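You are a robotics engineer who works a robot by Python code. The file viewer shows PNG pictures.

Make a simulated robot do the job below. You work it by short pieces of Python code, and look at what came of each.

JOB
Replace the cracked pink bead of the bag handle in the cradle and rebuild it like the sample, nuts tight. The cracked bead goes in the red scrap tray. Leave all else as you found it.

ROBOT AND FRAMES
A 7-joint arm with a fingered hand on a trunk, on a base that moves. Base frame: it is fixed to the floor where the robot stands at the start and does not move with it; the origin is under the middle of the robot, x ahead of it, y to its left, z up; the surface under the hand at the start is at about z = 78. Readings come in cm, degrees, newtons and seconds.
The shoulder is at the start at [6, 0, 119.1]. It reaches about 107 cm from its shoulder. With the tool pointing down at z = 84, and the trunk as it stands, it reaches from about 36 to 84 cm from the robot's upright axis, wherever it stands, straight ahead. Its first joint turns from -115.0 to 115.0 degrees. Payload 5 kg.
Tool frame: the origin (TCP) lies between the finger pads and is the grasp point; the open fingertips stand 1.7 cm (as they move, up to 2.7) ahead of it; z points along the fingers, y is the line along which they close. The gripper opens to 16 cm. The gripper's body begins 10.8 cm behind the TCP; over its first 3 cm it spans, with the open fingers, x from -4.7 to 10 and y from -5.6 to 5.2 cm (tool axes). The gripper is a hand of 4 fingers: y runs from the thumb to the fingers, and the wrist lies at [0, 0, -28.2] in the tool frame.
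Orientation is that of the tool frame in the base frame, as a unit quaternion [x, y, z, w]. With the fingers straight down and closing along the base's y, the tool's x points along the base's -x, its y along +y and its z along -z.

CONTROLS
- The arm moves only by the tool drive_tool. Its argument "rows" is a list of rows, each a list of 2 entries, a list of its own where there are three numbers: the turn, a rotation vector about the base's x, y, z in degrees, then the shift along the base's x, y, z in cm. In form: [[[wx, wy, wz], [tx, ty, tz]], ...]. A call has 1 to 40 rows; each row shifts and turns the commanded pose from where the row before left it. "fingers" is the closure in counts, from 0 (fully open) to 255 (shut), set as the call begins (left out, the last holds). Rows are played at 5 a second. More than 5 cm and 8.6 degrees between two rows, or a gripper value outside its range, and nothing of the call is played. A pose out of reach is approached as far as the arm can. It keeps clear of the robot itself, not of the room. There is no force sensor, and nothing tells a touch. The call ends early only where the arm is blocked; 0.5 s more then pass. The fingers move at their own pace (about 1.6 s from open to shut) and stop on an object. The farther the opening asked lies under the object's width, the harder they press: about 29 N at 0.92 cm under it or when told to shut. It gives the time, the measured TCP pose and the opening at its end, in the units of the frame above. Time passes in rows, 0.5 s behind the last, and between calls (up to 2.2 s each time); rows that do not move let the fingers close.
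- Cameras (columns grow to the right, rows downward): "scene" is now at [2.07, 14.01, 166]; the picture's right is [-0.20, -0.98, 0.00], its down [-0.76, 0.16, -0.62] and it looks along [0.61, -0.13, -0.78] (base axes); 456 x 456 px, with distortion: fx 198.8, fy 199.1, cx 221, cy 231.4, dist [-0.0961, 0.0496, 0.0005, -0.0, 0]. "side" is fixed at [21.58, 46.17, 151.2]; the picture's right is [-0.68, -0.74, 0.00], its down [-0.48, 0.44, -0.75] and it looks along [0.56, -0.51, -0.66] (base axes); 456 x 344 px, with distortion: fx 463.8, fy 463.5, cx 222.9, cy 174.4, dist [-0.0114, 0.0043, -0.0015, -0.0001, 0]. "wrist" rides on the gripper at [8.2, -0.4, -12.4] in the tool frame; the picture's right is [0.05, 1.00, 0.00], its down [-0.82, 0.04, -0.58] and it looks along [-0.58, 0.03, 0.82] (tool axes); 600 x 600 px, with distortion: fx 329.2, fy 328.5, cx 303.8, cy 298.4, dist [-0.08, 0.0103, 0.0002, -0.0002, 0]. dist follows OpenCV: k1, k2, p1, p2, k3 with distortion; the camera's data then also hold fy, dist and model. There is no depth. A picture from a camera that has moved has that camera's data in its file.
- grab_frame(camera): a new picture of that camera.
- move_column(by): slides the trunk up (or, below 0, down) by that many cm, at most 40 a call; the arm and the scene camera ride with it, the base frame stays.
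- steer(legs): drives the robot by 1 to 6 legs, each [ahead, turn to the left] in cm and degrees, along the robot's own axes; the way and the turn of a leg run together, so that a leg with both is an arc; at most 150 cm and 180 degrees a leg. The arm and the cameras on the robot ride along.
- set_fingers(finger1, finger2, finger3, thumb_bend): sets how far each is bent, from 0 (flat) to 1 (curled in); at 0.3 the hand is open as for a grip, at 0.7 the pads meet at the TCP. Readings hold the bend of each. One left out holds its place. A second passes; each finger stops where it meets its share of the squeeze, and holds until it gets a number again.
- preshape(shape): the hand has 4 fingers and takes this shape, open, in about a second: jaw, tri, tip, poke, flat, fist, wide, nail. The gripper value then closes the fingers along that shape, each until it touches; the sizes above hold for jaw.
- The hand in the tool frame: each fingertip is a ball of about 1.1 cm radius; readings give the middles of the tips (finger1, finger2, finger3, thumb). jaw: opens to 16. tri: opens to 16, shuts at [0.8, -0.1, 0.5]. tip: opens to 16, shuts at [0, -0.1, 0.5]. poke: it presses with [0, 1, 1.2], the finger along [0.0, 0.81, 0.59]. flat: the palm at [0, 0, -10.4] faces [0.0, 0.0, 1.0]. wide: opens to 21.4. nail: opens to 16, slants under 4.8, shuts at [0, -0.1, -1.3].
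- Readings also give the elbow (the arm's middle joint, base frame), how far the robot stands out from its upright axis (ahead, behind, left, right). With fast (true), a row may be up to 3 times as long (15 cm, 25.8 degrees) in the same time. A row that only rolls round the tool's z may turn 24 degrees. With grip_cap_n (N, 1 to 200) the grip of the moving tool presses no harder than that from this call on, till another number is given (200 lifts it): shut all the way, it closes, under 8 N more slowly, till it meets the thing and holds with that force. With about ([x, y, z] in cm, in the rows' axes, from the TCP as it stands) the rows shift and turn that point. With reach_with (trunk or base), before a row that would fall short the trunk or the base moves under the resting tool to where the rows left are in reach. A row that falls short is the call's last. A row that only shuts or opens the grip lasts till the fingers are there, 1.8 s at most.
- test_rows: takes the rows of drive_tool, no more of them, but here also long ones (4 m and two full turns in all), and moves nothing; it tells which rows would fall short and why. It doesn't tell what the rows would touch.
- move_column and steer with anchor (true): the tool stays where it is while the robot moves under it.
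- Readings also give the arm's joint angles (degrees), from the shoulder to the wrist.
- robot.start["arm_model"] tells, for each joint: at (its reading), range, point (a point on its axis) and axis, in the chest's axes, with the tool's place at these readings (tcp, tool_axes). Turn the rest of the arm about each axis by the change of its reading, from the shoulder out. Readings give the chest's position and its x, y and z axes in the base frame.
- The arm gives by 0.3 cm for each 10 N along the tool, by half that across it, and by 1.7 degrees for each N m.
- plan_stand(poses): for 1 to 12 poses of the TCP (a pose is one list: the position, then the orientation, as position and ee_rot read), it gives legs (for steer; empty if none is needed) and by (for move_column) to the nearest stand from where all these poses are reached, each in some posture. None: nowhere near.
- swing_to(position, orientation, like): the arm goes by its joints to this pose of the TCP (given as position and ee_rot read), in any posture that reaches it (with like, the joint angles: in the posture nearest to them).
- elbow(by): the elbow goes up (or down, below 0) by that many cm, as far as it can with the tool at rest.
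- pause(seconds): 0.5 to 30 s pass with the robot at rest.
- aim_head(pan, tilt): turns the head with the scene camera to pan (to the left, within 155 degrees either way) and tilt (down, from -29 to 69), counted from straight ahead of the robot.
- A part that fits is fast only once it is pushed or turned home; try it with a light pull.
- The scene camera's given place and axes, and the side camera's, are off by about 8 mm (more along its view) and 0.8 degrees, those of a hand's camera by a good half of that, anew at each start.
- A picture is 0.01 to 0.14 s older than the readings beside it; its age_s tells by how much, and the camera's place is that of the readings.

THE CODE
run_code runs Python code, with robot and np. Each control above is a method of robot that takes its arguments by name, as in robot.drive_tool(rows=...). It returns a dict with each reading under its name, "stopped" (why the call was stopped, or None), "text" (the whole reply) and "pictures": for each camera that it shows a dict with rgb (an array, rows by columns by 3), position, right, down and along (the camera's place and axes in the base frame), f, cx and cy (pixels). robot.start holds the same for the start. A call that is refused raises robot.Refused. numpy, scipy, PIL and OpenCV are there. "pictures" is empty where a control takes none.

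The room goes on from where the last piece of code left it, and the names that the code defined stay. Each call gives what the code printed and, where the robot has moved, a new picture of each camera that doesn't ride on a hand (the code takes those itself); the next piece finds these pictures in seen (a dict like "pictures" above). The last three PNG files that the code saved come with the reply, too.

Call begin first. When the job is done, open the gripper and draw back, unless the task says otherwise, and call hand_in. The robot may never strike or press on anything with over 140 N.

Request:
begin()

```text
The code runs in /workdir/runs/start0.
t: 0.0
position: [53.7, 9.42, 110.64]
ee_rot: [0.0, 1.0, 0.0, 0.0]
gripper_width: 16.0
shape: jaw
bend: [0.3, 0.3, 0.3, 0.3]
fingertips: [[2.99, 8.97, 0.74], [0.06, 8.99, 0.68], [-2.99, 8.98, 0.69], [-0.02, -9.17, 0.48]]
joint angles: [-2.3, 13.8, 10.1, 107.6, -21.8, 69.1, -95.4]
elbow: [19.1, 1.17, 155.74]
trunk travel left (down, up): [-80.0, 19.0]
robot x, y, heading: [0.13, -0.41, 0.1]
stands out: [59.2, 30.2, 34.5, 34.5]
chest position: [0.07, 0.02, 118.98]
chest axes: [[1.0, 0.0, 0.0], [0.0, 1.0, -0.0001], [0.0, 0.0001, 1.0]]
head pan, tilt: [-11.6, 51.3]
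at 0 s; pictures: scene, side
```

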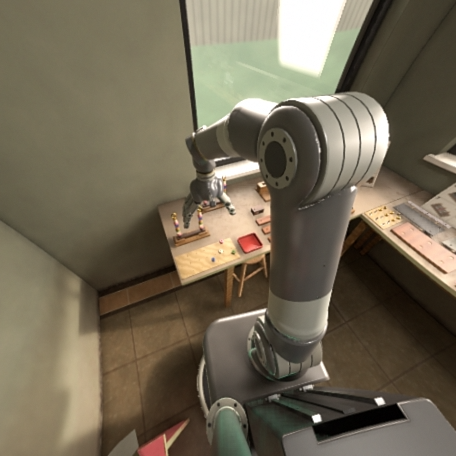

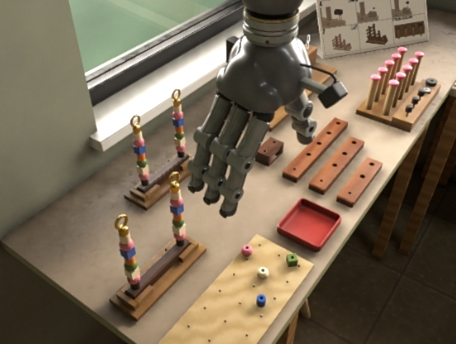

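```python
import numpy as np, cv2, json
from PIL import Image
print({k:v for k,v in robot.start.items() if k not in ('pictures',)})
r=robot.grab_frame(camera='wrist')
p=r['pictures']['wrist']
print({k:v for k,v in p.items() if k!='rgb'})
Image.fromarray(p['rgb']).resize((1200,1200),Image.LANCZOS).save('w.png')
s=robot.start['pictures']['side']
print({k:v for k,v in s.items() if k!='rgb'})
Image.fromarray(s['rgb']).resize((1368,1032),Image.LANCZOS).save('s.png')
```

```text
{'stopped': None, 'text': 't: 0.0\nposition: [53.7, 9.42, 110.64]\nee_rot: [0.0, 1.0, 0.0, 0.0]\ngripper_width: 16.0\nshape: jaw\nbend: [0.3, 0.3, 0.3, 0.3]\nfingertips: [[2.99, 8.97, 0.74], [0.06, 8.99, 0.68], [-2.99, 8.98, 0.69], [-0.02, -9.17, 0.48]]\njoint angles: [-2.3, 13.8, 10.1, 107.6, -21.8, 69.1, -95.4]\nelbow: [19.1, 1.17, 155.74]\ntrunk travel left (down, up): [-80.0, 19.0]\nrobot x, y, heading: [0.13, -0.41, 0.1]\nstands out: [59.2, 30.2, 34.5, 34.5]\nchest position: [0.07, 0.02, 118.98]\nchest axes: [[1.0, 0.0, 0.0], [0.0, 1.0, -0.0001], [0.0, 0.0001, 1.0]]\nhead pan, tilt: [-11.6, 51.3]', 't': 0.0, 'position': [53.7, 9.42, 110.64], 'ee_rot': [0.0, 1.0, 0.0, 0.0], 'gripper_width': 16.0, 'shape': 'jaw', 'bend': [0.3, 0.3, 0.3, 0.3], 'fingertips': [[2.99, 8.97, 0.74], [0.06, 8.99, 0.68], [-2.99, 8.98, 0.69], [-0.02, -9.17, 0.48]], 'joint angles': [-2.3, 13.8, 10.1, 107.6, -21.8, 69.1, -95.4], 'elbow': [19.1, 1.17, 155.74], 'trunk travel left (down, up)': [-80.0, 19.0], 'robot x, y, heading': [0.13, -0.41, 0.1], 'stands out': [59.2, 30.2, 34.5, 34.5], 'chest position': [0.07, 0.02, 118.98], 'chest axes': [[1.0, 0.0, 0.0], [0.0, 1.0, -0.0001], [0.0, 0.0001, 1.0]], 'head pan, tilt': [-11.6, 51.3], 'arm_model': {'at': [-2.33, 13.76, 10.11, 107.63, -21.8, 69.12, -95.41], 'range': [[-112.0, 112.0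], [-18.0, 155.0], [-147.0, 147.0], [2.0, 147.0], [-164.0, 164.0], [-164.0, 164.0], [-172.0, 172.0]], 'point': [[6.0, -0.01, -9.99], [5.99, -0.01, 0.01], [8.75, 0.1, 11.28], [18.94, 1.21, 36.66], [31.43, 4.03, 33.53], [53.67, 9.41, 19.7], [53.67, 9.41, 12.7]], 'axis': [[0.0, 0.0001, -1.0], [-0.0406, 0.9992, 0.0001], [0.2376, 0.0096, 0.9713], [-0.2104, 0.9767, 0.0418], [0.8318, 0.2013, -0.5173], [0.0817, 0.8622, -0.5], [0.0001, 0.0002, -1.0]], 'slides': [False, False, False, False, False, False, False], 'tcp': [53.67, 9.42, -8.47], 'tool_axes': [[-1.0, 0.0, -0.0001], [0.0, 1.0, 0.0002], [0.0001, 0.0002, -1.0]]}}
{'position': array([ 45.59,   9.03, 123.01]), 'right': array([-5.000e-02,  9.988e-01, -1.000e-04]), 'down': array([0.8156, 0.0409, 0.5772]), 'along': array([ 0.5765,  0.0288, -0.8166]), 'f': 329.2, 'cx': 303.8, 'cy': 298.4, 'fy': 328.5, 'dist': array([-0.08  ,  0.0103,  0.0002, -0.0002,  0.    ]), 'model': 'radial', 'age_s': 0.019}
{'position': array([ 21.58,  46.17, 151.2 ]), 'right': array([-0.676 , -0.7369,  0.    ]), 'down': array([-0.4833,  0.4433, -0.7549]), 'along': array([ 0.5563, -0.5103, -0.6558]), 'f': 463.8, 'cx': 222.9, 'cy': 174.4, 'fy': 463.5, 'dist': array([-0.0114,  0.0043, -0.0015, -0.0001,  0.    ]), 'model': 'radial', 'age_s': 0.025}
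at 0 s; pictures: w.png, s.png
```

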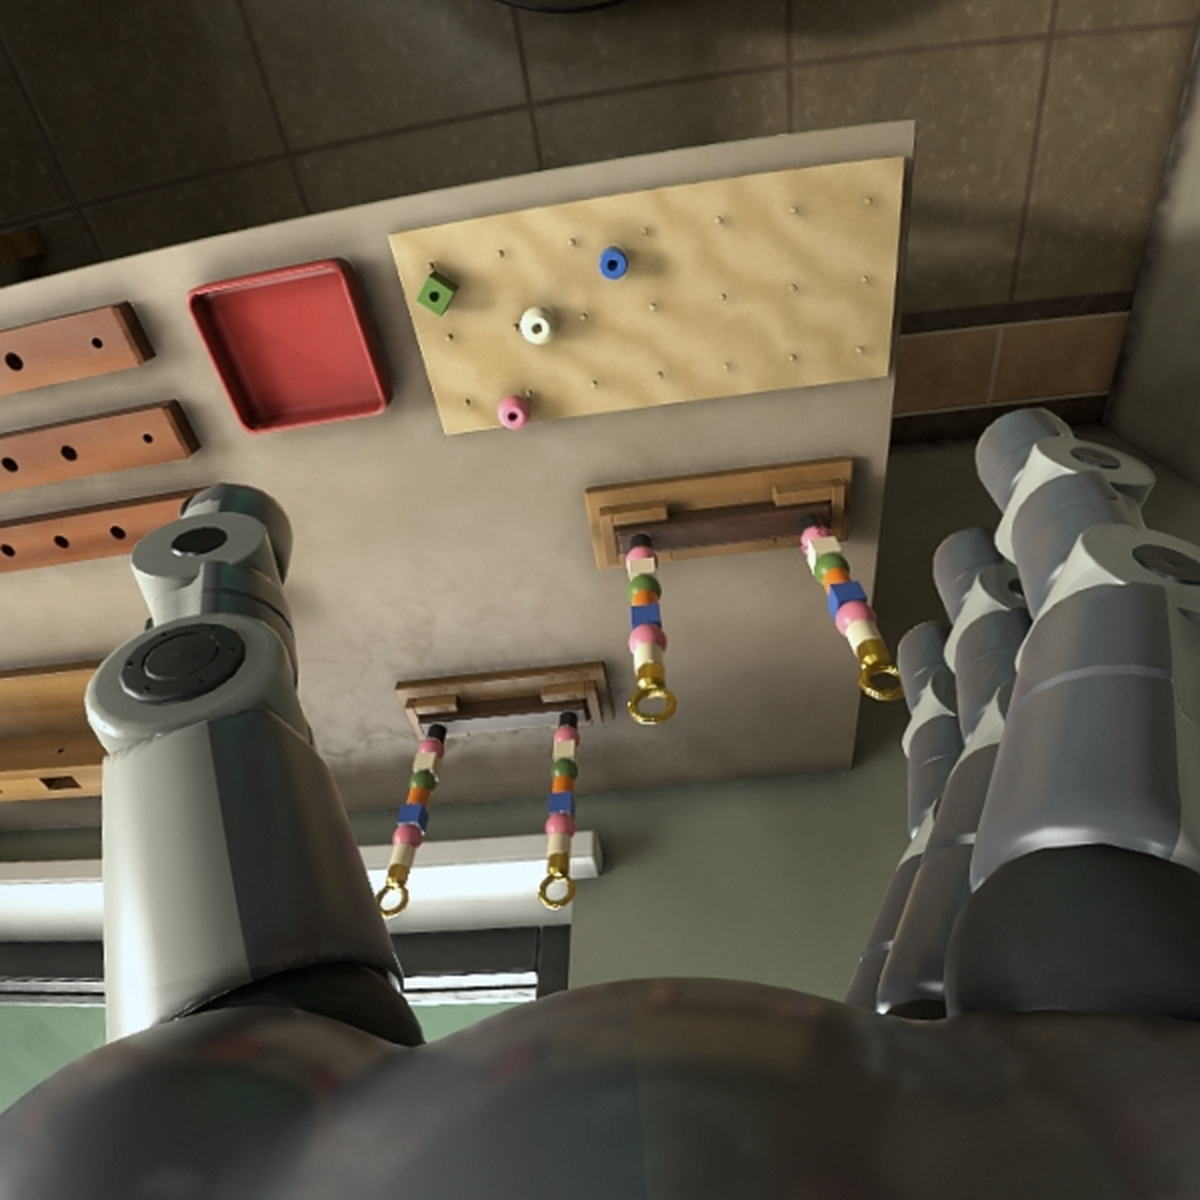

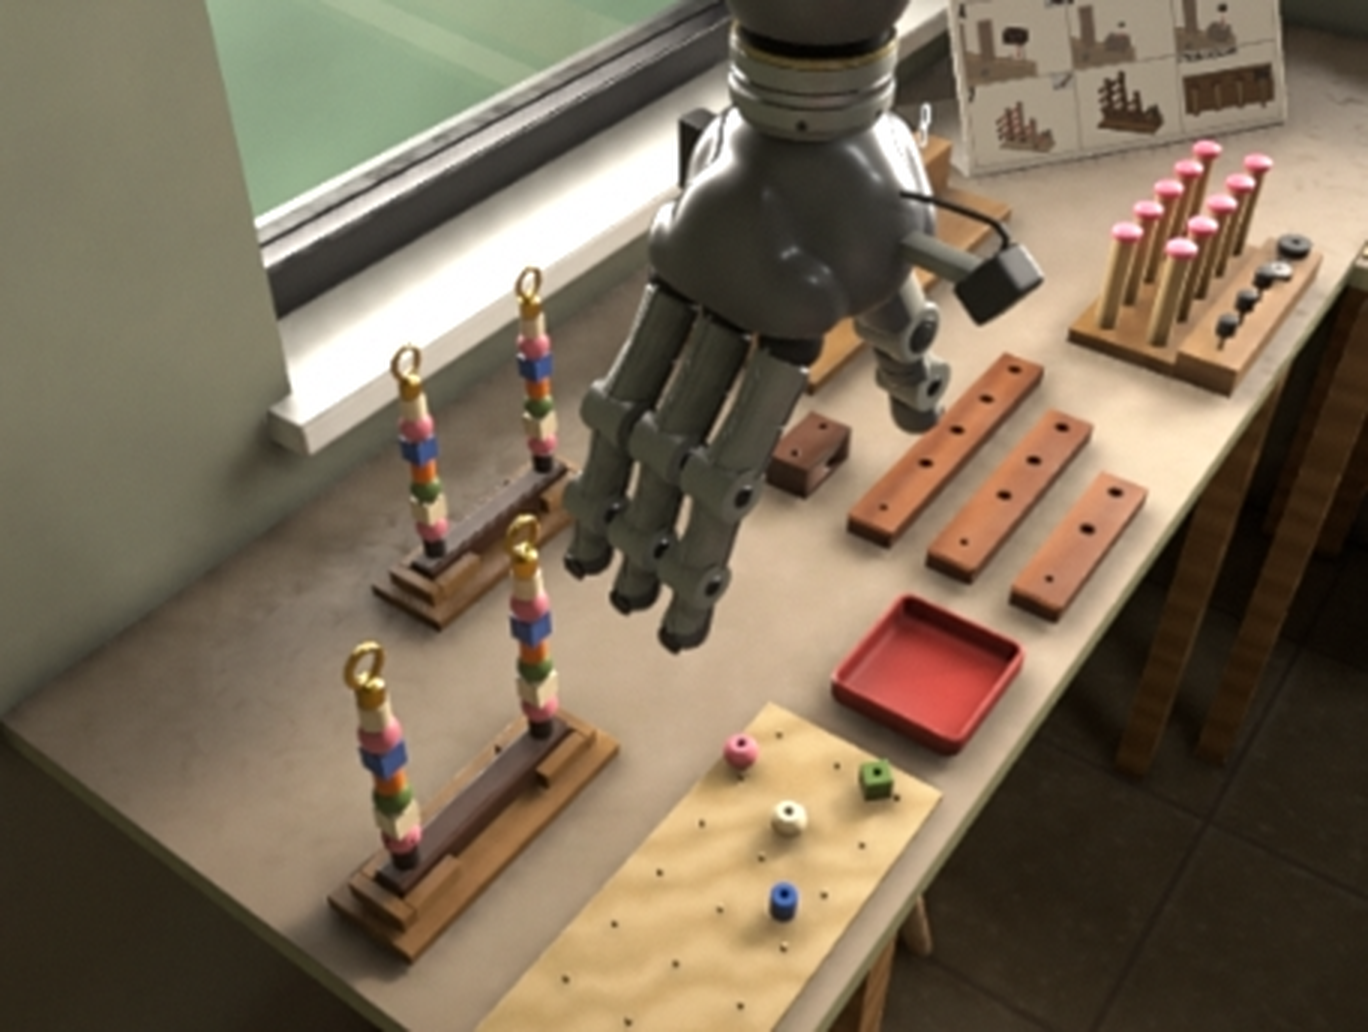

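```python
from scipy.spatial.transform import Rotation as Rot
from PIL import ImageDraw
def camK(p): return np.array([[p['f'],0,p['cx']],[0,p.get('fy',p['f']),p['cy']],[0,0,1.]])
def camR(p):
    M=np.array([p['right'],p['down'],p['along']],float)
    U,S,Vt=np.linalg.svd(M); return U@Vt
def ray(p,u,v):
    n=cv2.undistortPointsIter(np.array([[[u,v]]],float),camK(p),np.array(p['dist'],float),None,None,(3,100,1e-9))[0,0]
    d=camR(p).T@np.array([n[0],n[1],1.]); return np.array(p['position'],float),d/np.linalg.norm(d)
def proj(p,X):
    X=np.atleast_2d(np.array(X,float)); Xc=(X-np.array(p['position']))@camR(p).T
    uv,_=cv2.projectPoints(Xc,np.zeros(3),np.zeros(3),camK(p),np.array(p['dist'],float)); return uv.reshape(-1,2)
def onz(p,u,v,z):
    o,d=ray(p,u,v); return o+d*(z-o[2])/d[2]
def tri(obs):
    A=np.zeros((3,3));b=np.zeros(3)
    rs=[ray(*o) for o in obs]
    for o,d in rs:
        M=np.eye(3)-np.outer(d,d);A+=M;b+=M@o
    X=np.linalg.solve(A,b)
    return X,[float(np.linalg.norm(np.cross(X-o,d))) for o,d in rs]
np.set_printoptions(precision=2,suppress=True,linewidth=150)
W0=p;S0=s
pts={'ringL':((880,680),(364,665)),'ringR':((652,705),(523,535)),'sringL':((556,890),(405,360)),'sringR':((392,900),(529,282)),
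'pink':((513,415),(741,743)),'white':((537,327),(789,811)),'blue':((612,264),(784,893)),'green':((434,296),(877,772)),
'matc1':((389,236),(942,797)),'matc2':((444,434),(771,703)),'baseR':((640,543),(541,728)),'baseL':((810,523),(405,858))}
for k,(a,b) in pts.items():
    print(k,tri([(W0,a[0]/2-.25,a[1]/2-.25),(S0,b[0]/3-.33,b[1]/3-.33)]))
def crop(p,box,scale,name=None,grid=0):
    im=Image.fromarray(p['rgb']).crop(box); im=im.resize((int(im.width*scale),int(im.height*scale)),Image.BICUBIC)
    if grid:
        d=ImageDraw.Draw(im)
        for u in range((box[0]//grid+1)*grid,box[2],grid):
            x=(u+.5-box[0])*scale; d.line([x,0,x,8],fill='yellow'); d.text((x+2,8),str(u),fill='yellow')
        for v in range((box[1]//grid+1)*grid,box[3],grid):
            y=(v+.5-box[1])*scale; d.line([0,y,8,y],fill='yellow'); d.text((10,y-5),str(v),fill='yellow')
    if name: im.save(name)
    return im
crop(W0,(270,210,470,380),6,'a.png',20)
crop(W0,(170,310,330,470),6,'b.png',20)
crop(W0,(180,60,470,230),4,'c.png',20)
```

```text
ringL (array([68.33, 24.37, 98.21]), [0.5310325150765458, 0.5310325150765732])
ringR (array([70.13, 12.5 , 98.83]), [0.6023871055721383, 0.6023871055721381])
sringL (array([89.91,  7.27, 98.02]), [0.8251384345538259, 0.8251384345538361])
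sringR (array([92.32, -4.94, 97.93]), [0.8293772557796036, 0.8293772557795992])
pink (array([60.54,  3.89, 82.83]), [0.34334593994343926, 0.3433459399434543])
white (array([55.  ,  5.4 , 82.68]), [0.22316890942298126, 0.22316890942295756])
blue (array([51.36,  9.62, 82.26]), [0.18880606431885882, 0.18880606431885127])
green (array([53.28, -0.47, 83.13]), [0.10300982388704141, 0.1030098238870614])
matc1 (array([50.33, -3.42, 80.91]), [0.024681118808695585, 0.024681118808697097])
matc2 (array([62.58, -0.98, 81.27]), [0.306991217159861, 0.3069912171598463])
baseR (array([69.76, 12.59, 82.86]), [0.5583391080277583, 0.5583391080277504])
baseL (array([67.68, 24.54, 82.42]), [0.5146663093603936, 0.5146663093604016])
at 0 s; pictures: a.png, b.png, c.png
```

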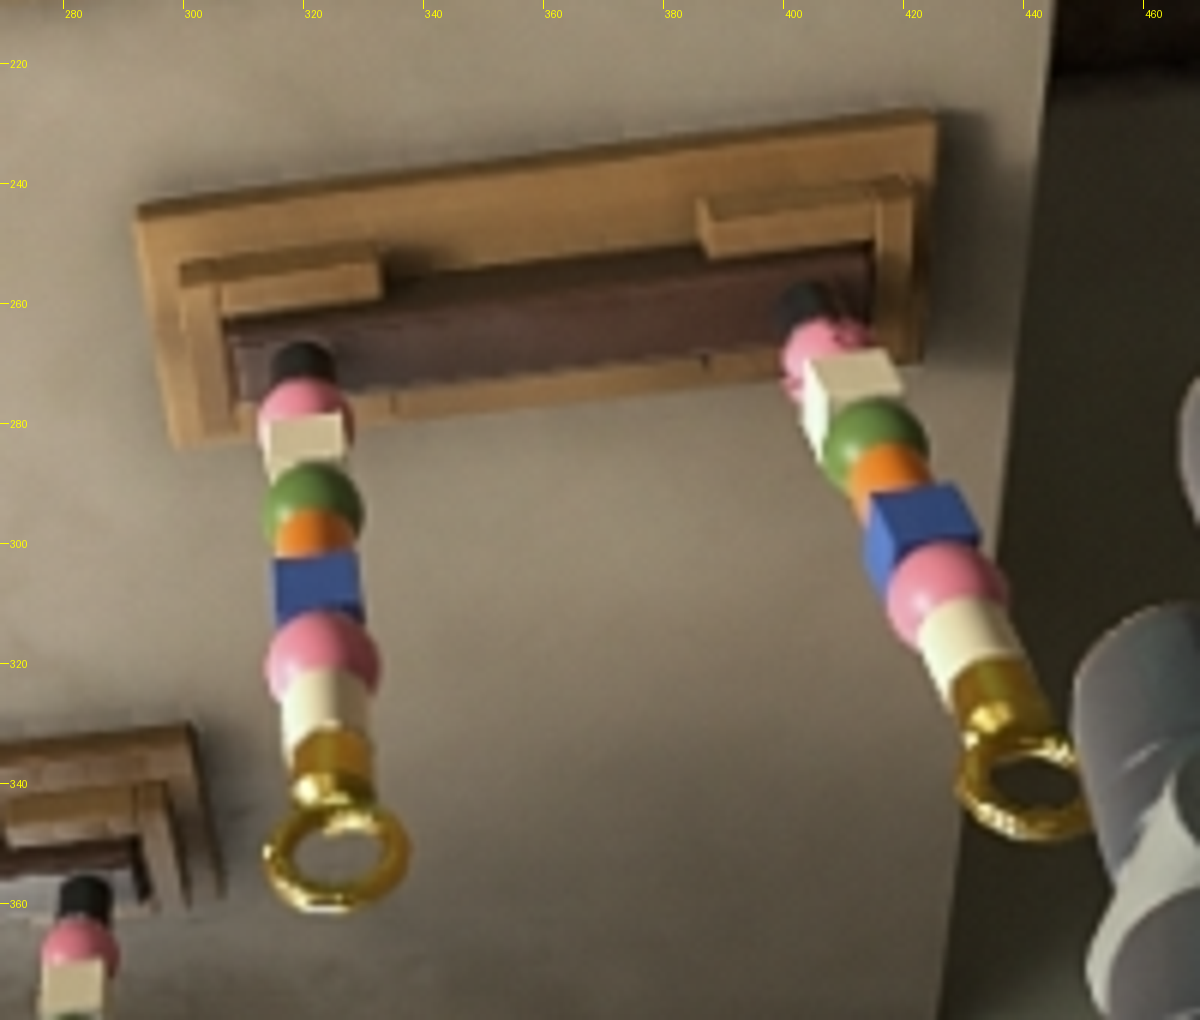

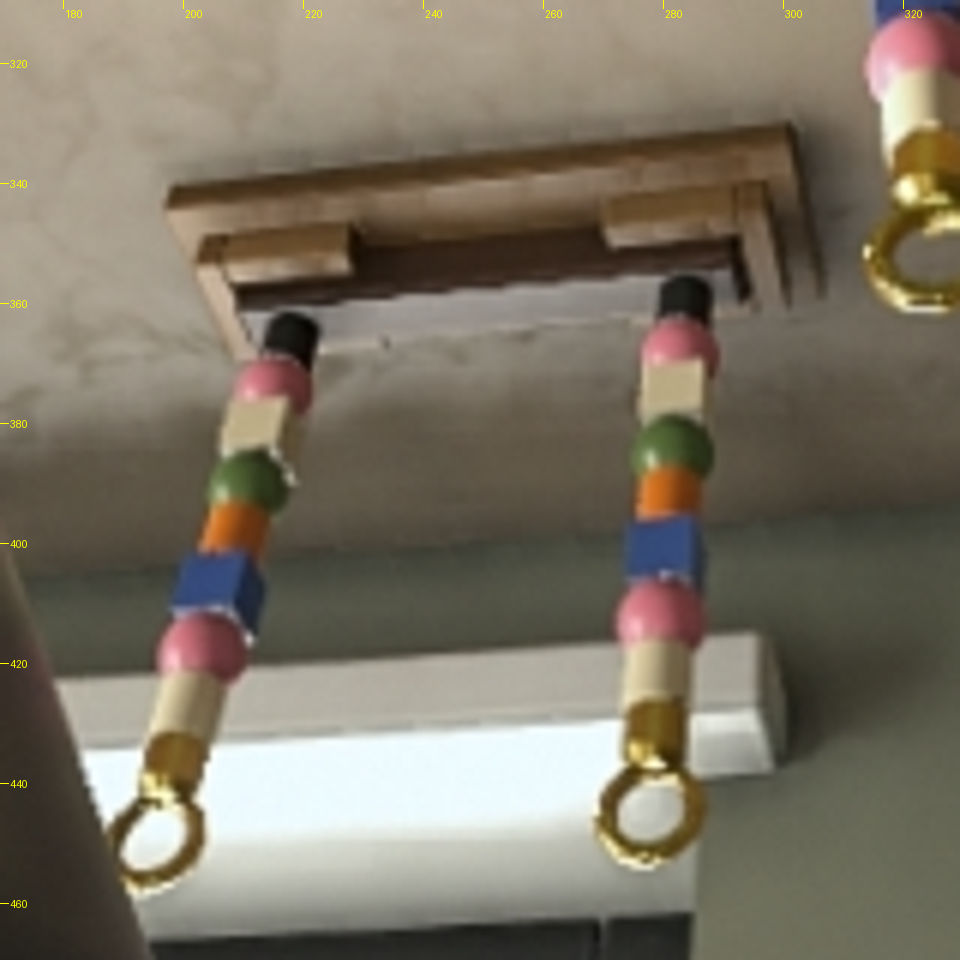

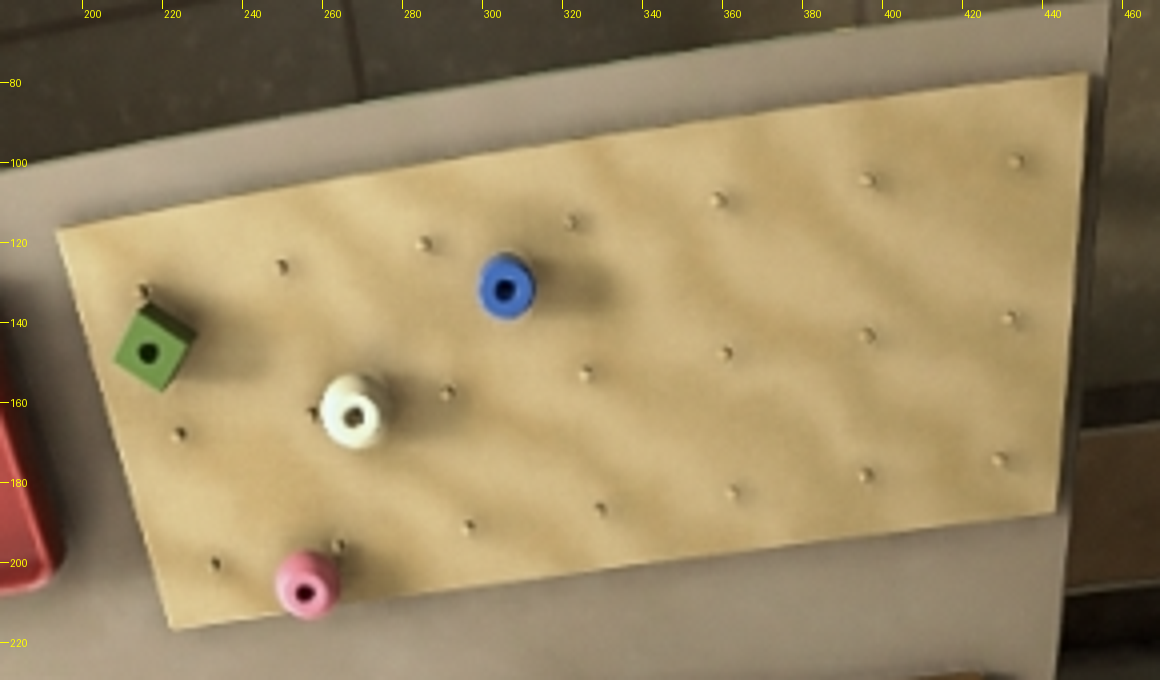

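```python
Z=[[0,0,0],[0,0,0]]
ST={}
def upd(r):
    global ST
    if 'position' in r: ST=r
    return r
def brief(r):
    print('t',r['t'],'pos',r['position'],'rot',r['ee_rot'],'w',r['gripper_width'],'stop',r['stopped'],'q',r['joint angles'])
def wrist():
    r=robot.grab_frame(camera='wrist'); return r['pictures']['wrist']
def side():
    r=robot.grab_frame(camera='side'); return r['pictures']['side']
ims=[]
for sh in ['tip','nail']:
    r=upd(robot.preshape(shape=sh)); print(sh,r['gripper_width'],r['bend'],r['fingertips'])
    for f in [120,170,200,220,240]:
        r=upd(robot.drive_tool(rows=[Z]*3,fingers=f)); print(f,r['gripper_width'],r['bend'],r['fingertips'])
        if f==220:
            ims.append((wrist(),side()))
print(r.keys(), r['pictures'].keys())
print(r['text'])
a=np.hstack([ims[0][0]['rgb'],ims[1][0]['rgb']]);Image.fromarray(a).save('a.png')
a=np.hstack([np.array(crop(i[1],(160,0,380,240),3)) for i in ims]);Image.fromarray(a).save('b.png')
```

```text
tip 16.0 [0.03, 0.3, 0.03, 0.25] [[2.99, 12.11, -1.16], [0.06, 8.99, 0.68], [-3.01, 12.24, -1.24], [0.0, -9.33, 0.41]]
120 8.56 [0.08, 0.49, 0.08, 0.48] [[3.02, 11.67, -0.71], [-0.02, 5.2, 0.73], [-3.0, 11.65, -0.69], [-0.06, -5.66, 0.46]]
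170 5.21 [0.02, 0.57, 0.02, 0.57] [[2.96, 12.45, -1.57], [0.01, 3.73, 0.71], [-3.0, 12.41, -1.48], [0.0, -3.91, 0.42]]
200 3.5 [0.05, 0.62, 0.05, 0.61] [[2.97, 12.06, -1.01], [-0.05, 2.74, 0.62], [-2.98, 12.01, -0.93], [0.03, -2.95, 0.38]]
220 2.13 [0.02, 0.65, 0.02, 0.65] [[2.99, 12.43, -1.47], [0.04, 2.11, 0.62], [-2.95, 12.41, -1.38], [-0.02, -2.25, 0.43]]
240 0.95 [0.03, 0.68, 0.03, 0.67] [[2.97, 12.2, -1.23], [0.0, 1.45, 0.53], [-3.0, 12.19, -1.17], [-0.09, -1.7, 0.42]]
nail 15.9 [0.03, 0.31, 0.03, 0.32] [[2.97, 12.2, -1.23], [0.0, 8.9, 0.67], [-3.0, 12.19, -1.17], [0.08, -8.66, 0.6]]
120 8.47 [0.02, 0.49, 0.02, 0.49] [[3.07, 12.38, -1.4], [0.01, 5.19, 0.6], [-3.0, 12.42, -1.49], [0.08, -5.63, 0.36]]
170 5.22 [0.02, 0.6, 0.02, 0.45] [[3.07, 12.38, -1.4], [-0.03, 3.66, -0.76], [-3.0, 12.42, -1.49], [-0.06, -3.73, -0.95]]
200 3.38 [0.02, 0.67, 0.02, 0.51] [[2.94, 12.46, -1.61], [-0.04, 2.71, -1.25], [-3.03, 12.53, -1.55], [-0.03, -3.03, -1.37]]
220 2.1 [0.02, 0.7, 0.02, 0.55] [[3.05, 12.39, -1.38], [0.0, 2.09, -1.2], [-3.01, 12.38, -1.46], [-0.05, -2.46, -1.37]]
240 0.95 [0.03, 0.72, 0.02, 0.59] [[3.03, 12.13, -1.27], [-0.03, 1.5, -1.19], [-3.01, 12.38, -1.46], [0.09, -1.73, -1.41]]
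dict_keys(['stopped', 'text', 't', 'position', 'ee_rot', 'gripper_width', 'shape', 'bend', 'fingertips', 'joint angles', 'elbow', "joints allow a turn about the tool's z of", 'trunk travel left (down, up)', 'robot x, y, heading', 'stands out', 'chest position', 'chest axes', 'head pan, tilt', 'pictures']) dict_keys([])
t: 18.8
position: [53.7, 9.42, 110.64]
ee_rot: [0.0, 1.0, 0.0, 0.0]
gripper_width: 0.95
shape: nail
bend: [0.03, 0.72, 0.02, 0.59]
fingertips: [[3.03, 12.13, -1.27], [-0.03, 1.5, -1.19], [-3.01, 12.38, -1.46], [0.09, -1.73, -1.41]]
joint angles: [-2.3, 13.8, 10.1, 107.6, -21.8, 69.1, -95.4]
elbow: [19.1, 1.17, 155.74]
joints allow a turn about the tool's z of: [280.0, -80.0]
trunk travel left (down, up): [-80.0, 19.0]
robot x, y, heading: [0.13, -0.41, 0.1]
stands out: [59.2, 30.2, 34.5, 34.5]
chest position: [0.07, 0.02, 118.98]
chest axes: [[1.0, 0.0, -0.0001], [0.0, 1.0, -0.0001], [0.0001, 0.0001, 1.0]]
head pan, tilt: [-11.6, 51.3]
at 19 s; pictures: scene, side, a.png, b.png
```

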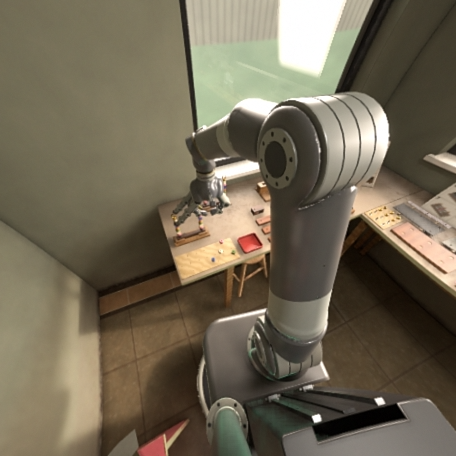

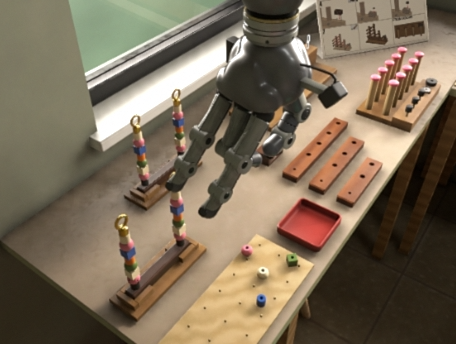

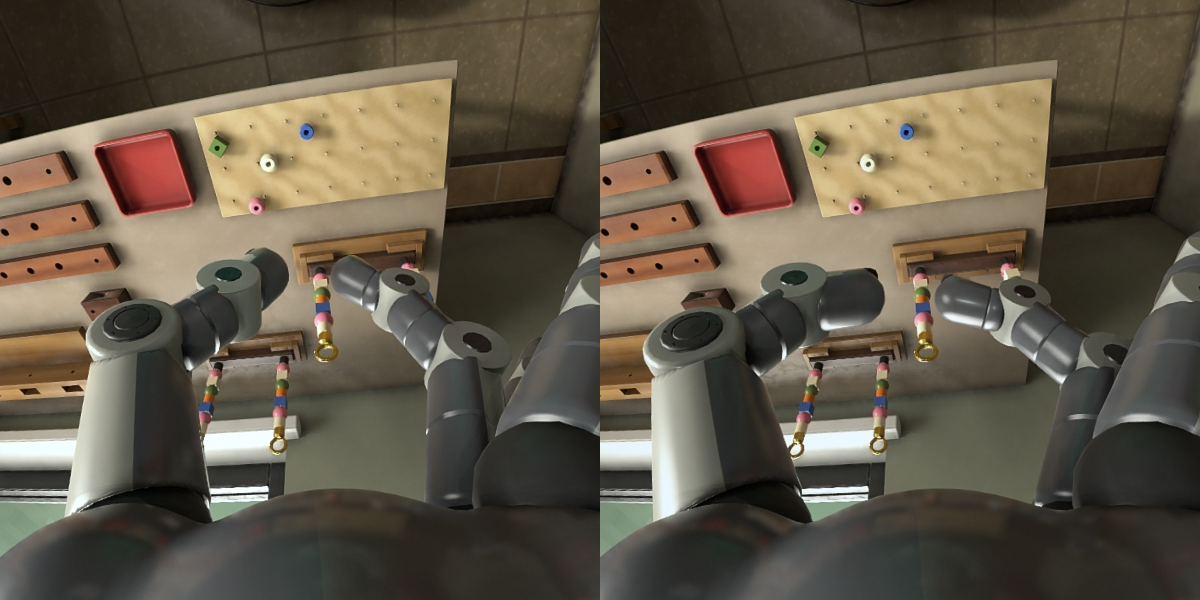

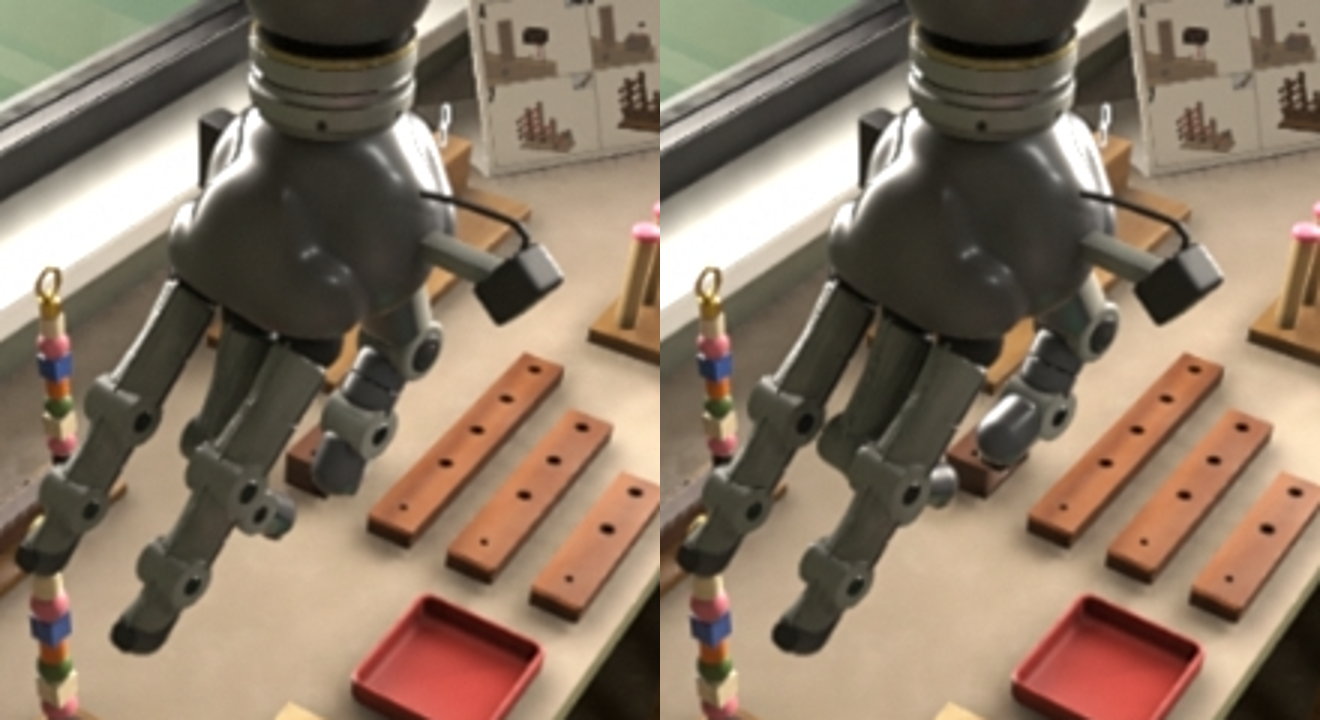

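```python
CP=np.array([53.7,9.42,110.64]); CR=Rot.from_quat([0,1,0,0])
R0=Rot.from_quat([0,1,0,0])
def ori(tilt=0,yaw=0,roll=0):
    # tilt>0: fingers point forward (+x); yaw about base z; roll about tool z
    return Rot.from_euler('z',yaw,degrees=True)*Rot.from_euler('y',-tilt,degrees=True)*R0*Rot.from_euler('z',roll,degrees=True)
def mkrows(p0,r0,p1,r1,step=3.0,astep=7.0):
    dp=np.array(p1,float)-p0; dr=(r1*r0.inv()).as_rotvec(degrees=True)
    n=int(max(1,np.ceil(np.linalg.norm(dp)/step),np.ceil(np.linalg.norm(dr)/astep)))
    return [[(dr/n).tolist(),(dp/n).tolist()] for _ in range(n)]
def play(rows,**kw):
    global CP,CR
    r=None
    for i in range(0,len(rows),40):
        ch=rows[i:i+40]
        r=upd(robot.drive_tool(rows=ch,**kw))
        for w,t in ch:
            CP=CP+np.array(t); CR=Rot.from_rotvec(w,degrees=True)*CR
        if r['stopped']:
            print('STOPPED',r['stopped']); print(r['text'])
            CP=np.array(r['position']); CR=Rot.from_quat(r['ee_rot']); raise RuntimeError('stopped')
    return r
def err(r=None):
    r=r or ST
    return np.array(r['position'])-CP,(Rot.from_quat(r['ee_rot'])*CR.inv()).as_rotvec(degrees=True)
def go(p=None,R=None,step=3.0,astep=7.0,hold=0,**kw):
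    p=CP if p is None else np.array(p,float); R=CR if R is None else R
    return play(mkrows(CP,CR,p,R,step,astep)+[Z]*hold,**kw)
def rel(d,**kw): return go(CP+np.array(d,float),**kw)
def fing(f,n=3,**kw): return play([Z]*n,fingers=int(f),**kw)
VIEWS={}
def shot(name):
    r=robot.grab_frame(camera='wrist'); p=r['pictures']['wrist']; 
    s=r if 'position' in r else ST
    p['tcp']=np.array(s['position']); p['q']=np.array(s['ee_rot']); p['cp']=CP.copy(); p['cr']=CR; p['tips']=s.get('fingertips')
    VIEWS[name]=p; return p
def show(p,name='w.png',sc=2): Image.fromarray(p['rgb']).resize((int(p['rgb'].shape[1]*sc),int(p['rgb'].shape[0]*sc)),Image.BICUBIC).save(name)
upd(robot.preshape(shape='tip'))
r=go([52,12,104],ori(0),hold=2); brief(r); print(err())
print(robot.grab_frame(camera='wrist').keys())
p=shot('v1'); show(p,'a.png')
r=go([50,12,92],ori(-15),hold=2); brief(r); print(err())
p=shot('v2'); show(p,'b.png')
```

```text
t 20.9 pos [52.0, 11.97, 103.9] rot [0.0, 1.0, 0.0, 0.0] w 15.94 stop None q [-4.9, 17.6, 11.0, 113.7, -19.7, 57.3, -87.0]
(array([ 0.  , -0.03, -0.1 ]), array([0., 0., 0.]))
dict_keys(['stopped', 'text', 'taken', 'pictures'])
t 22.5 pos [50.05, 12.12, 91.95] rot [0.0, 0.992, 0.0, -0.13] w 15.94 stop None q [-4.3, 36.2, 10.9, 107.3, -19.9, 60.3, -89.5]
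(array([ 0.05,  0.12, -0.05]), array([ 0.  , -0.07,  0.  ]))
at 22 s; pictures: scene, side, a.png, b.png
```

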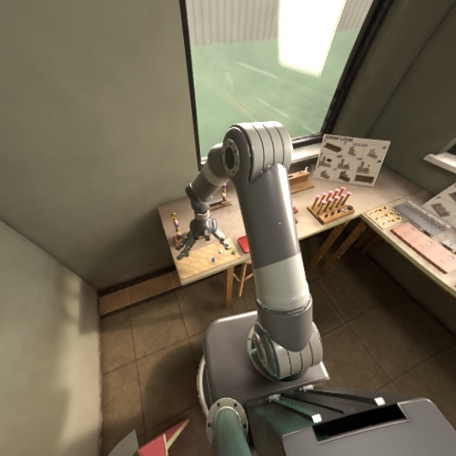

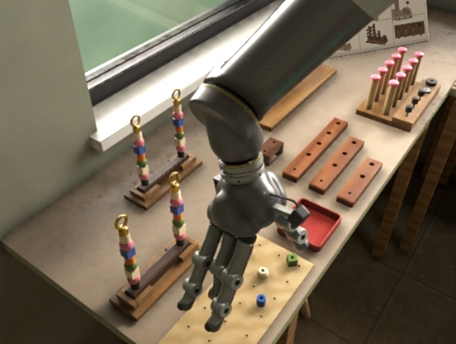

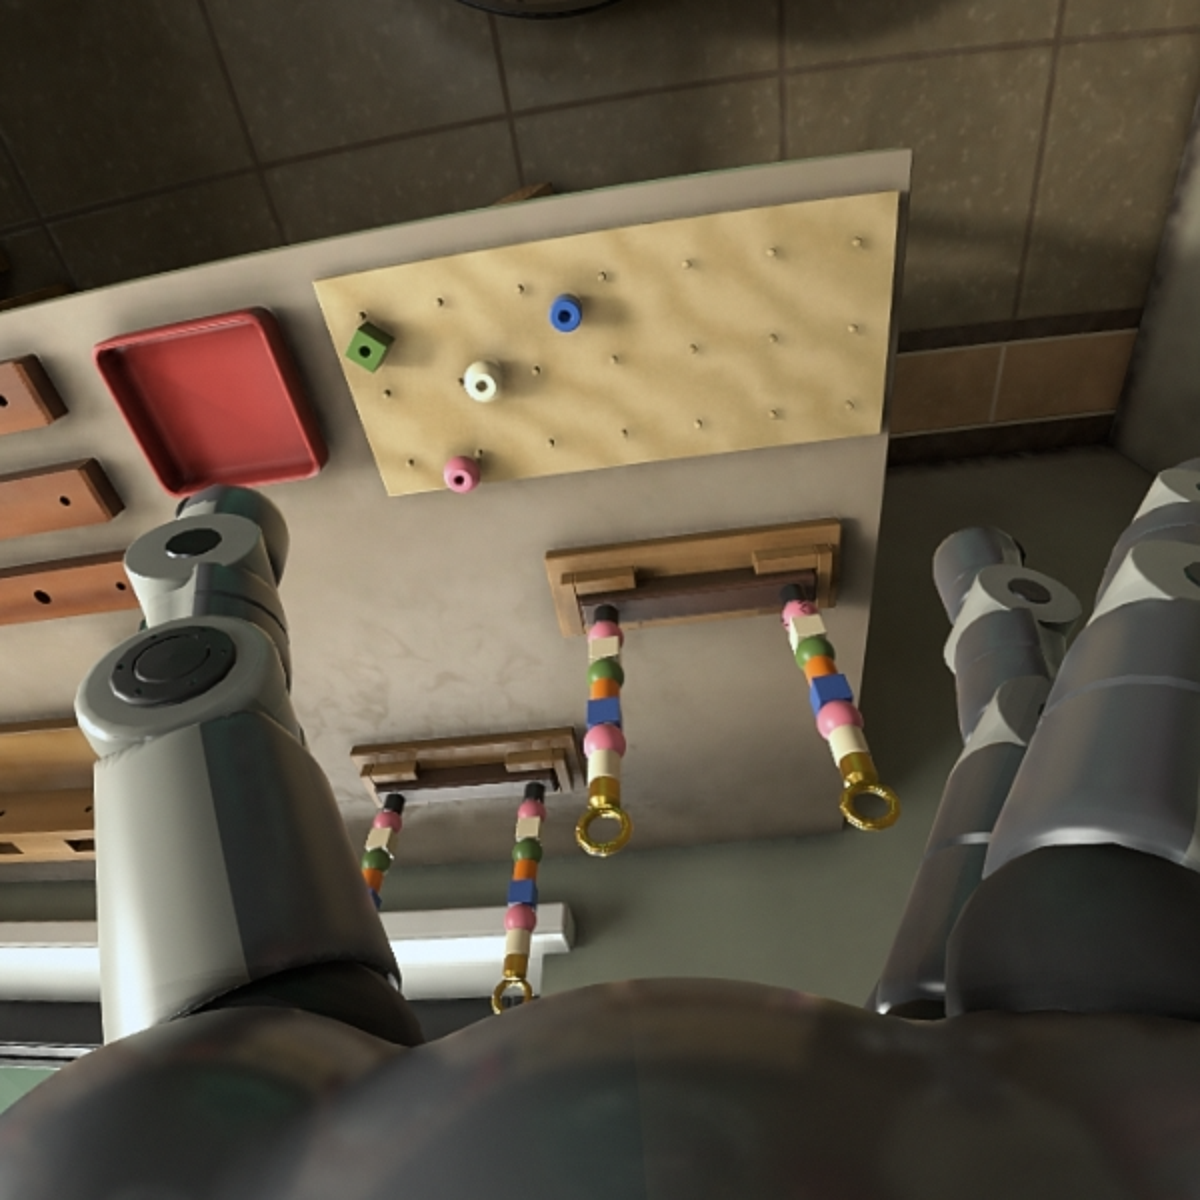

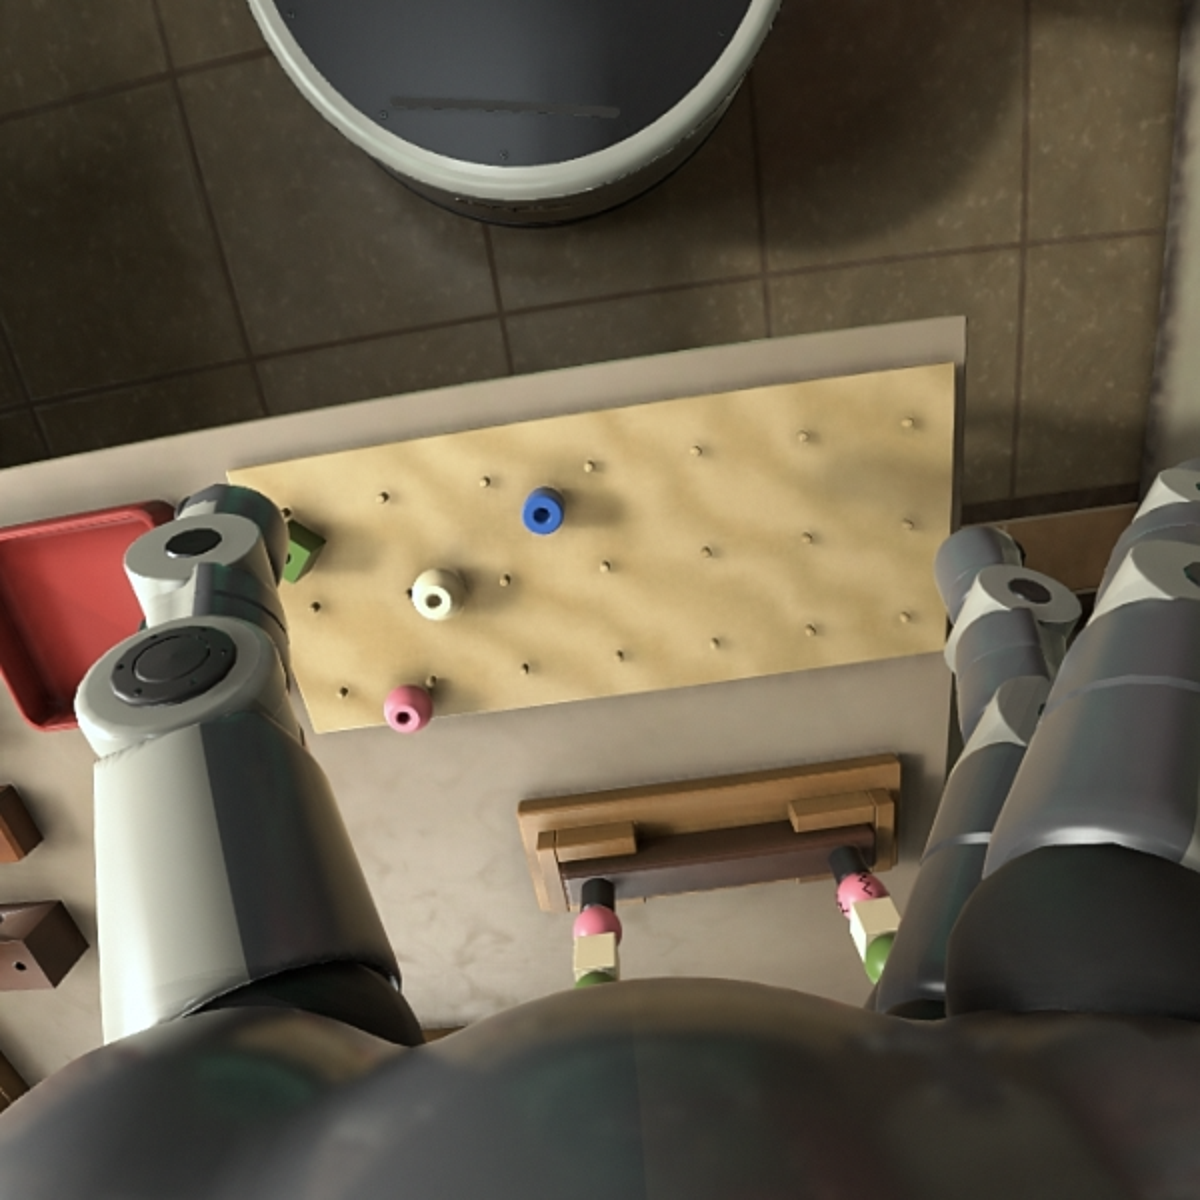

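```python
r=go([52,14,93],ori(25),hold=2); brief(r); print(err())
p=shot('v3'); show(p,'a.png')
r=go([58,21,92],ori(50),hold=2); brief(r); print(err())
p=shot('v4'); show(p,'b.png')
```

```text
t 24.5 pos [51.81, 13.98, 93.04] rot [0.001, 0.976, 0.001, 0.216] w 15.95 stop None q [-46.1, 24.3, -25.7, 135.5, -25.8, -0.9, -39.2]
(array([-0.19, -0.02,  0.04]), array([ 0.14,  0.04, -0.09]))
t 26.3 pos [58.06, 21.05, 92.15] rot [0.002, 0.906, 0.002, 0.422] w 15.95 stop None q [-82.4, 52.9, -51.2, 133.5, 11.2, -29.6, -28.7]
(array([0.06, 0.05, 0.15]), array([ 0.3 ,  0.05, -0.11]))
at 26 s; pictures: scene, side, a.png, b.png
```

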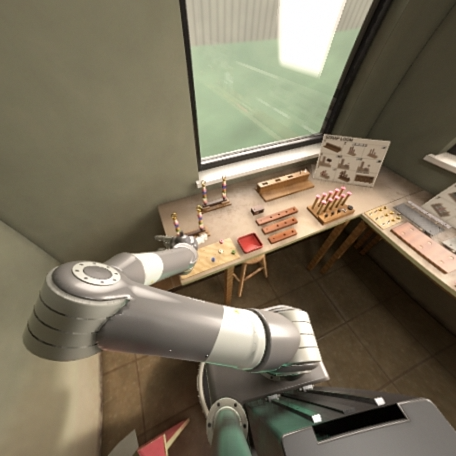

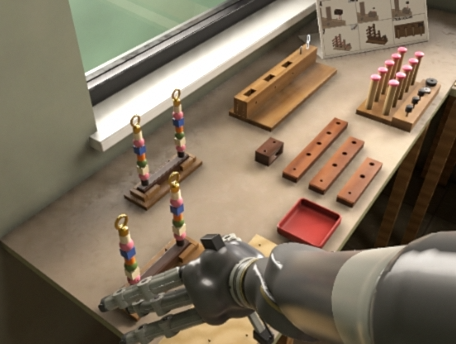

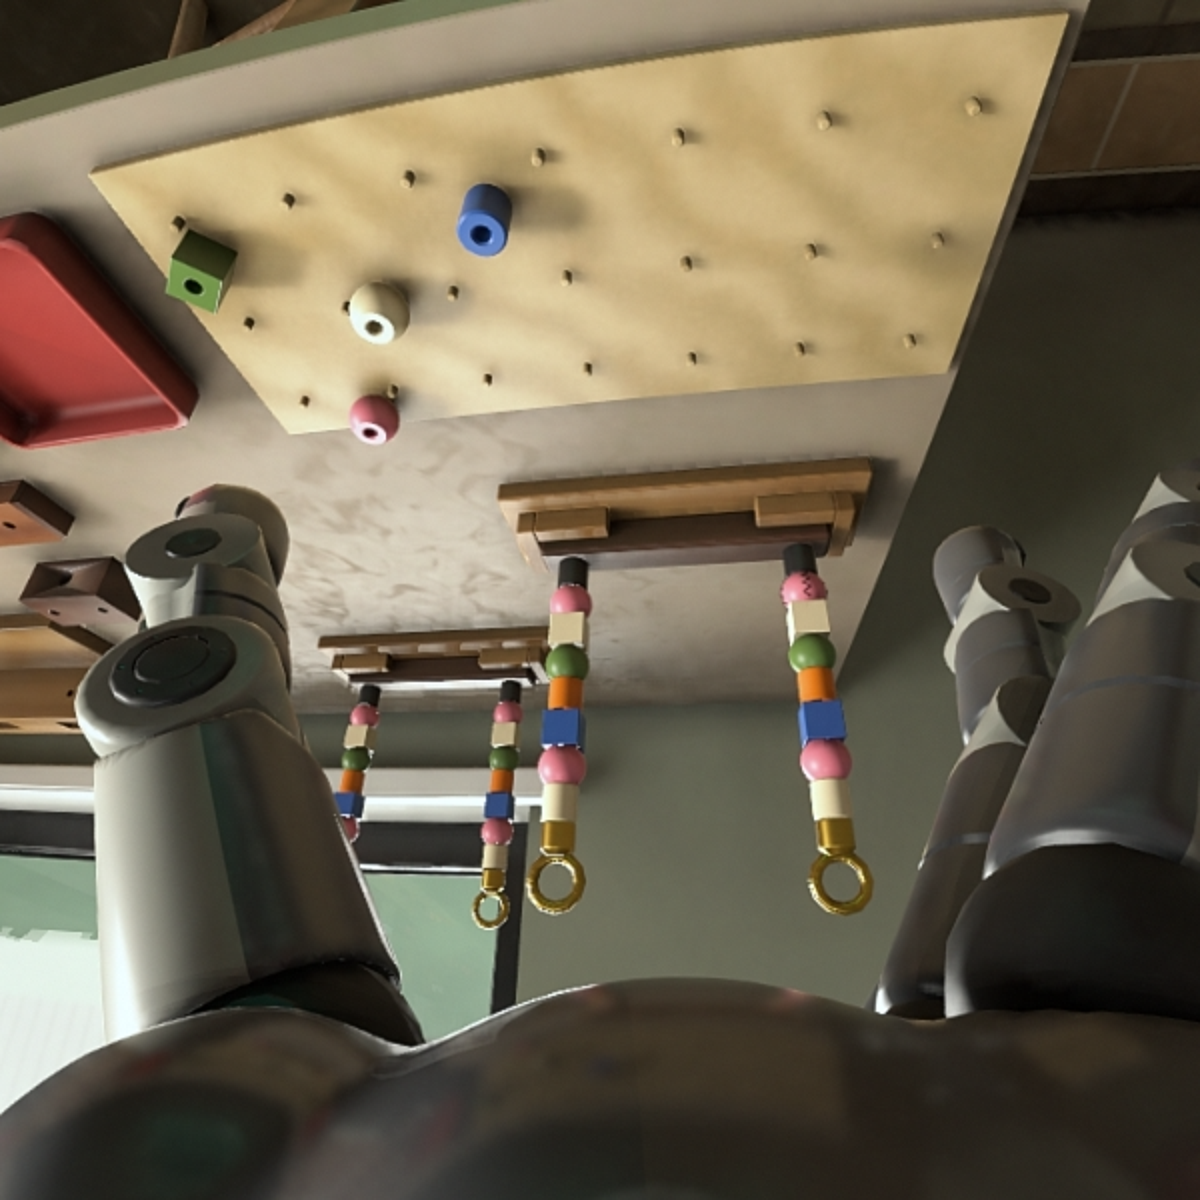

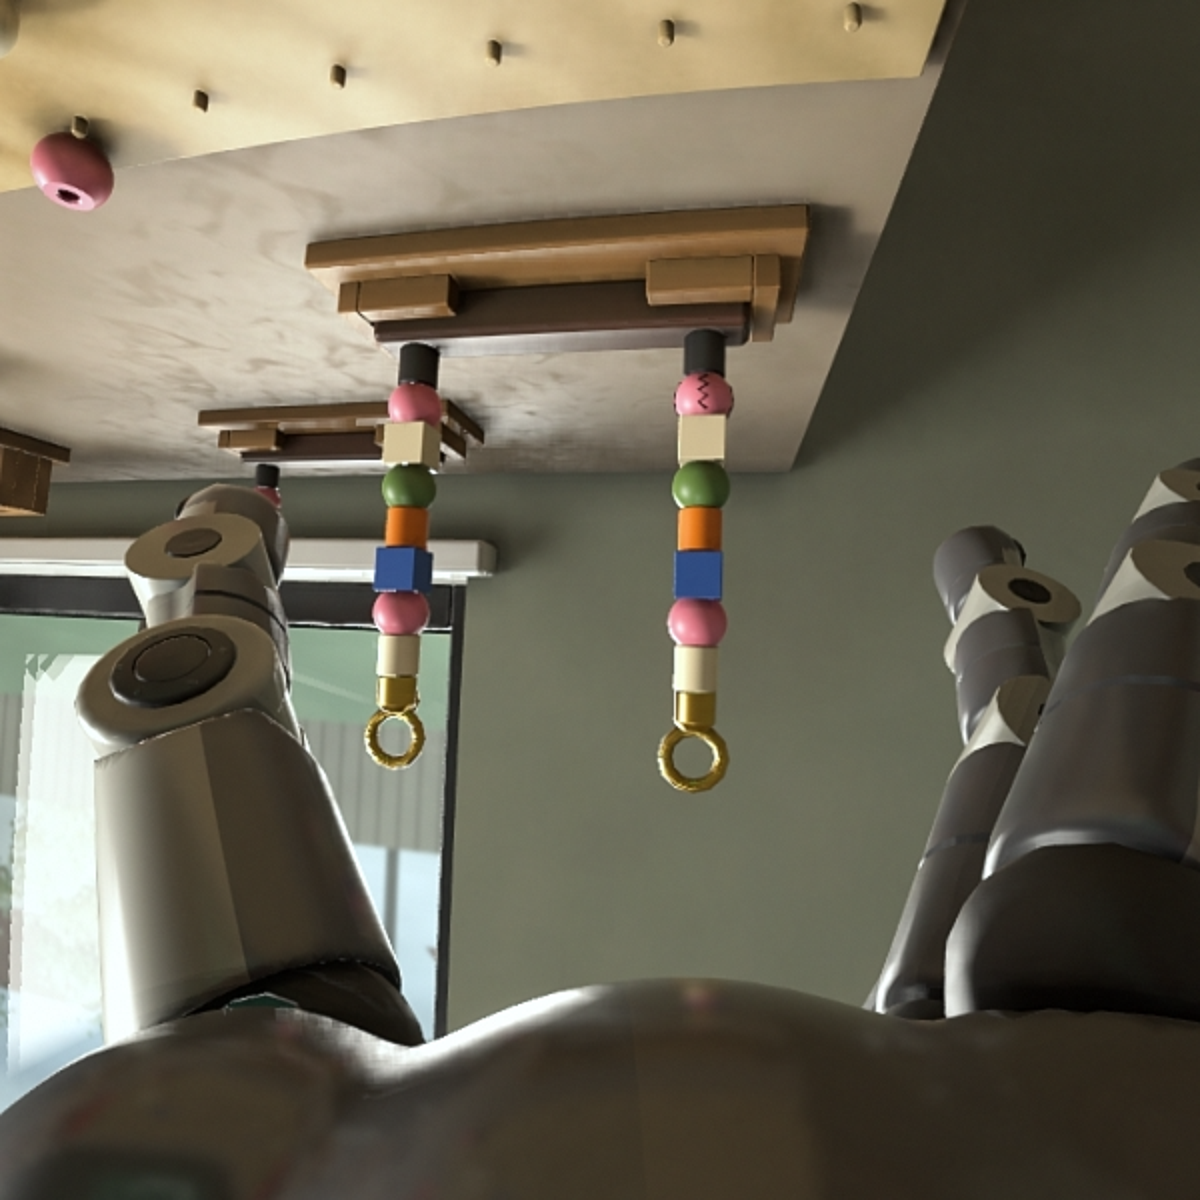

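```python
print(ST['text'])
sc=seen['scene']; print({k:v for k,v in sc.items() if k!='rgb'})
crop(sc,(0,0,456,456),2.6,'a.png',20)
for uv in [(99,290),(101,380),(102,450),(178,270)]: print(uv,onz(sc,*uv,0))
crop(VIEWS['v4'],(160,150,400,410),5,'b.png',20)
```

```text
t: 26.3
position: [58.06, 21.05, 92.15]
ee_rot: [0.002, 0.906, 0.002, 0.422]
gripper_width: 15.95
shape: tip
bend: [0.03, 0.3, 0.02, 0.3]
fingertips: [[3.03, 12.13, -1.27], [-0.01, 8.98, 0.69], [-3.01, 12.38, -1.46], [-0.03, -9.29, 0.32]]
joint angles: [-82.4, 52.9, -51.2, 133.5, 11.2, -29.6, -28.7]
elbow: [13.04, 31.63, 140.41]
joints allow a turn about the tool's z of: [300.0, -170.0]
trunk travel left (down, up): [-80.0, 19.0]
robot x, y, heading: [0.13, -0.41, 0.1]
stands out: [60.8, 30.2, 40.2, 34.5]
chest position: [0.06, 0.0, 118.98]
chest axes: [[1.0, 0.0001, 0.0], [-0.0001, 1.0, 0.0001], [0.0, -0.0001, 1.0]]
head pan, tilt: [-11.6, 51.3]
{'position': array([  2.07,  13.99, 166.  ]), 'right': array([-0.2 , -0.98, -0.  ]), 'down': array([-0.76,  0.16, -0.62]), 'along': array([ 0.61, -0.13, -0.78]), 'f': 198.8, 'cx': 221.0, 'cy': 231.4, 'fy': 199.1, 'dist': array([-0.1 ,  0.05,  0.  , -0.  ,  0.  ]), 'model': 'radial', 'age_s': 0.017}
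(99, 290) [ 88.8  107.16   0.  ]
(101, 380) [20.67 94.65  0.  ]
(102, 450) [-11.71  86.9    0.  ]
(178, 270) [95.26 35.74  0.  ]
at 26 s; pictures: a.png, b.png
```

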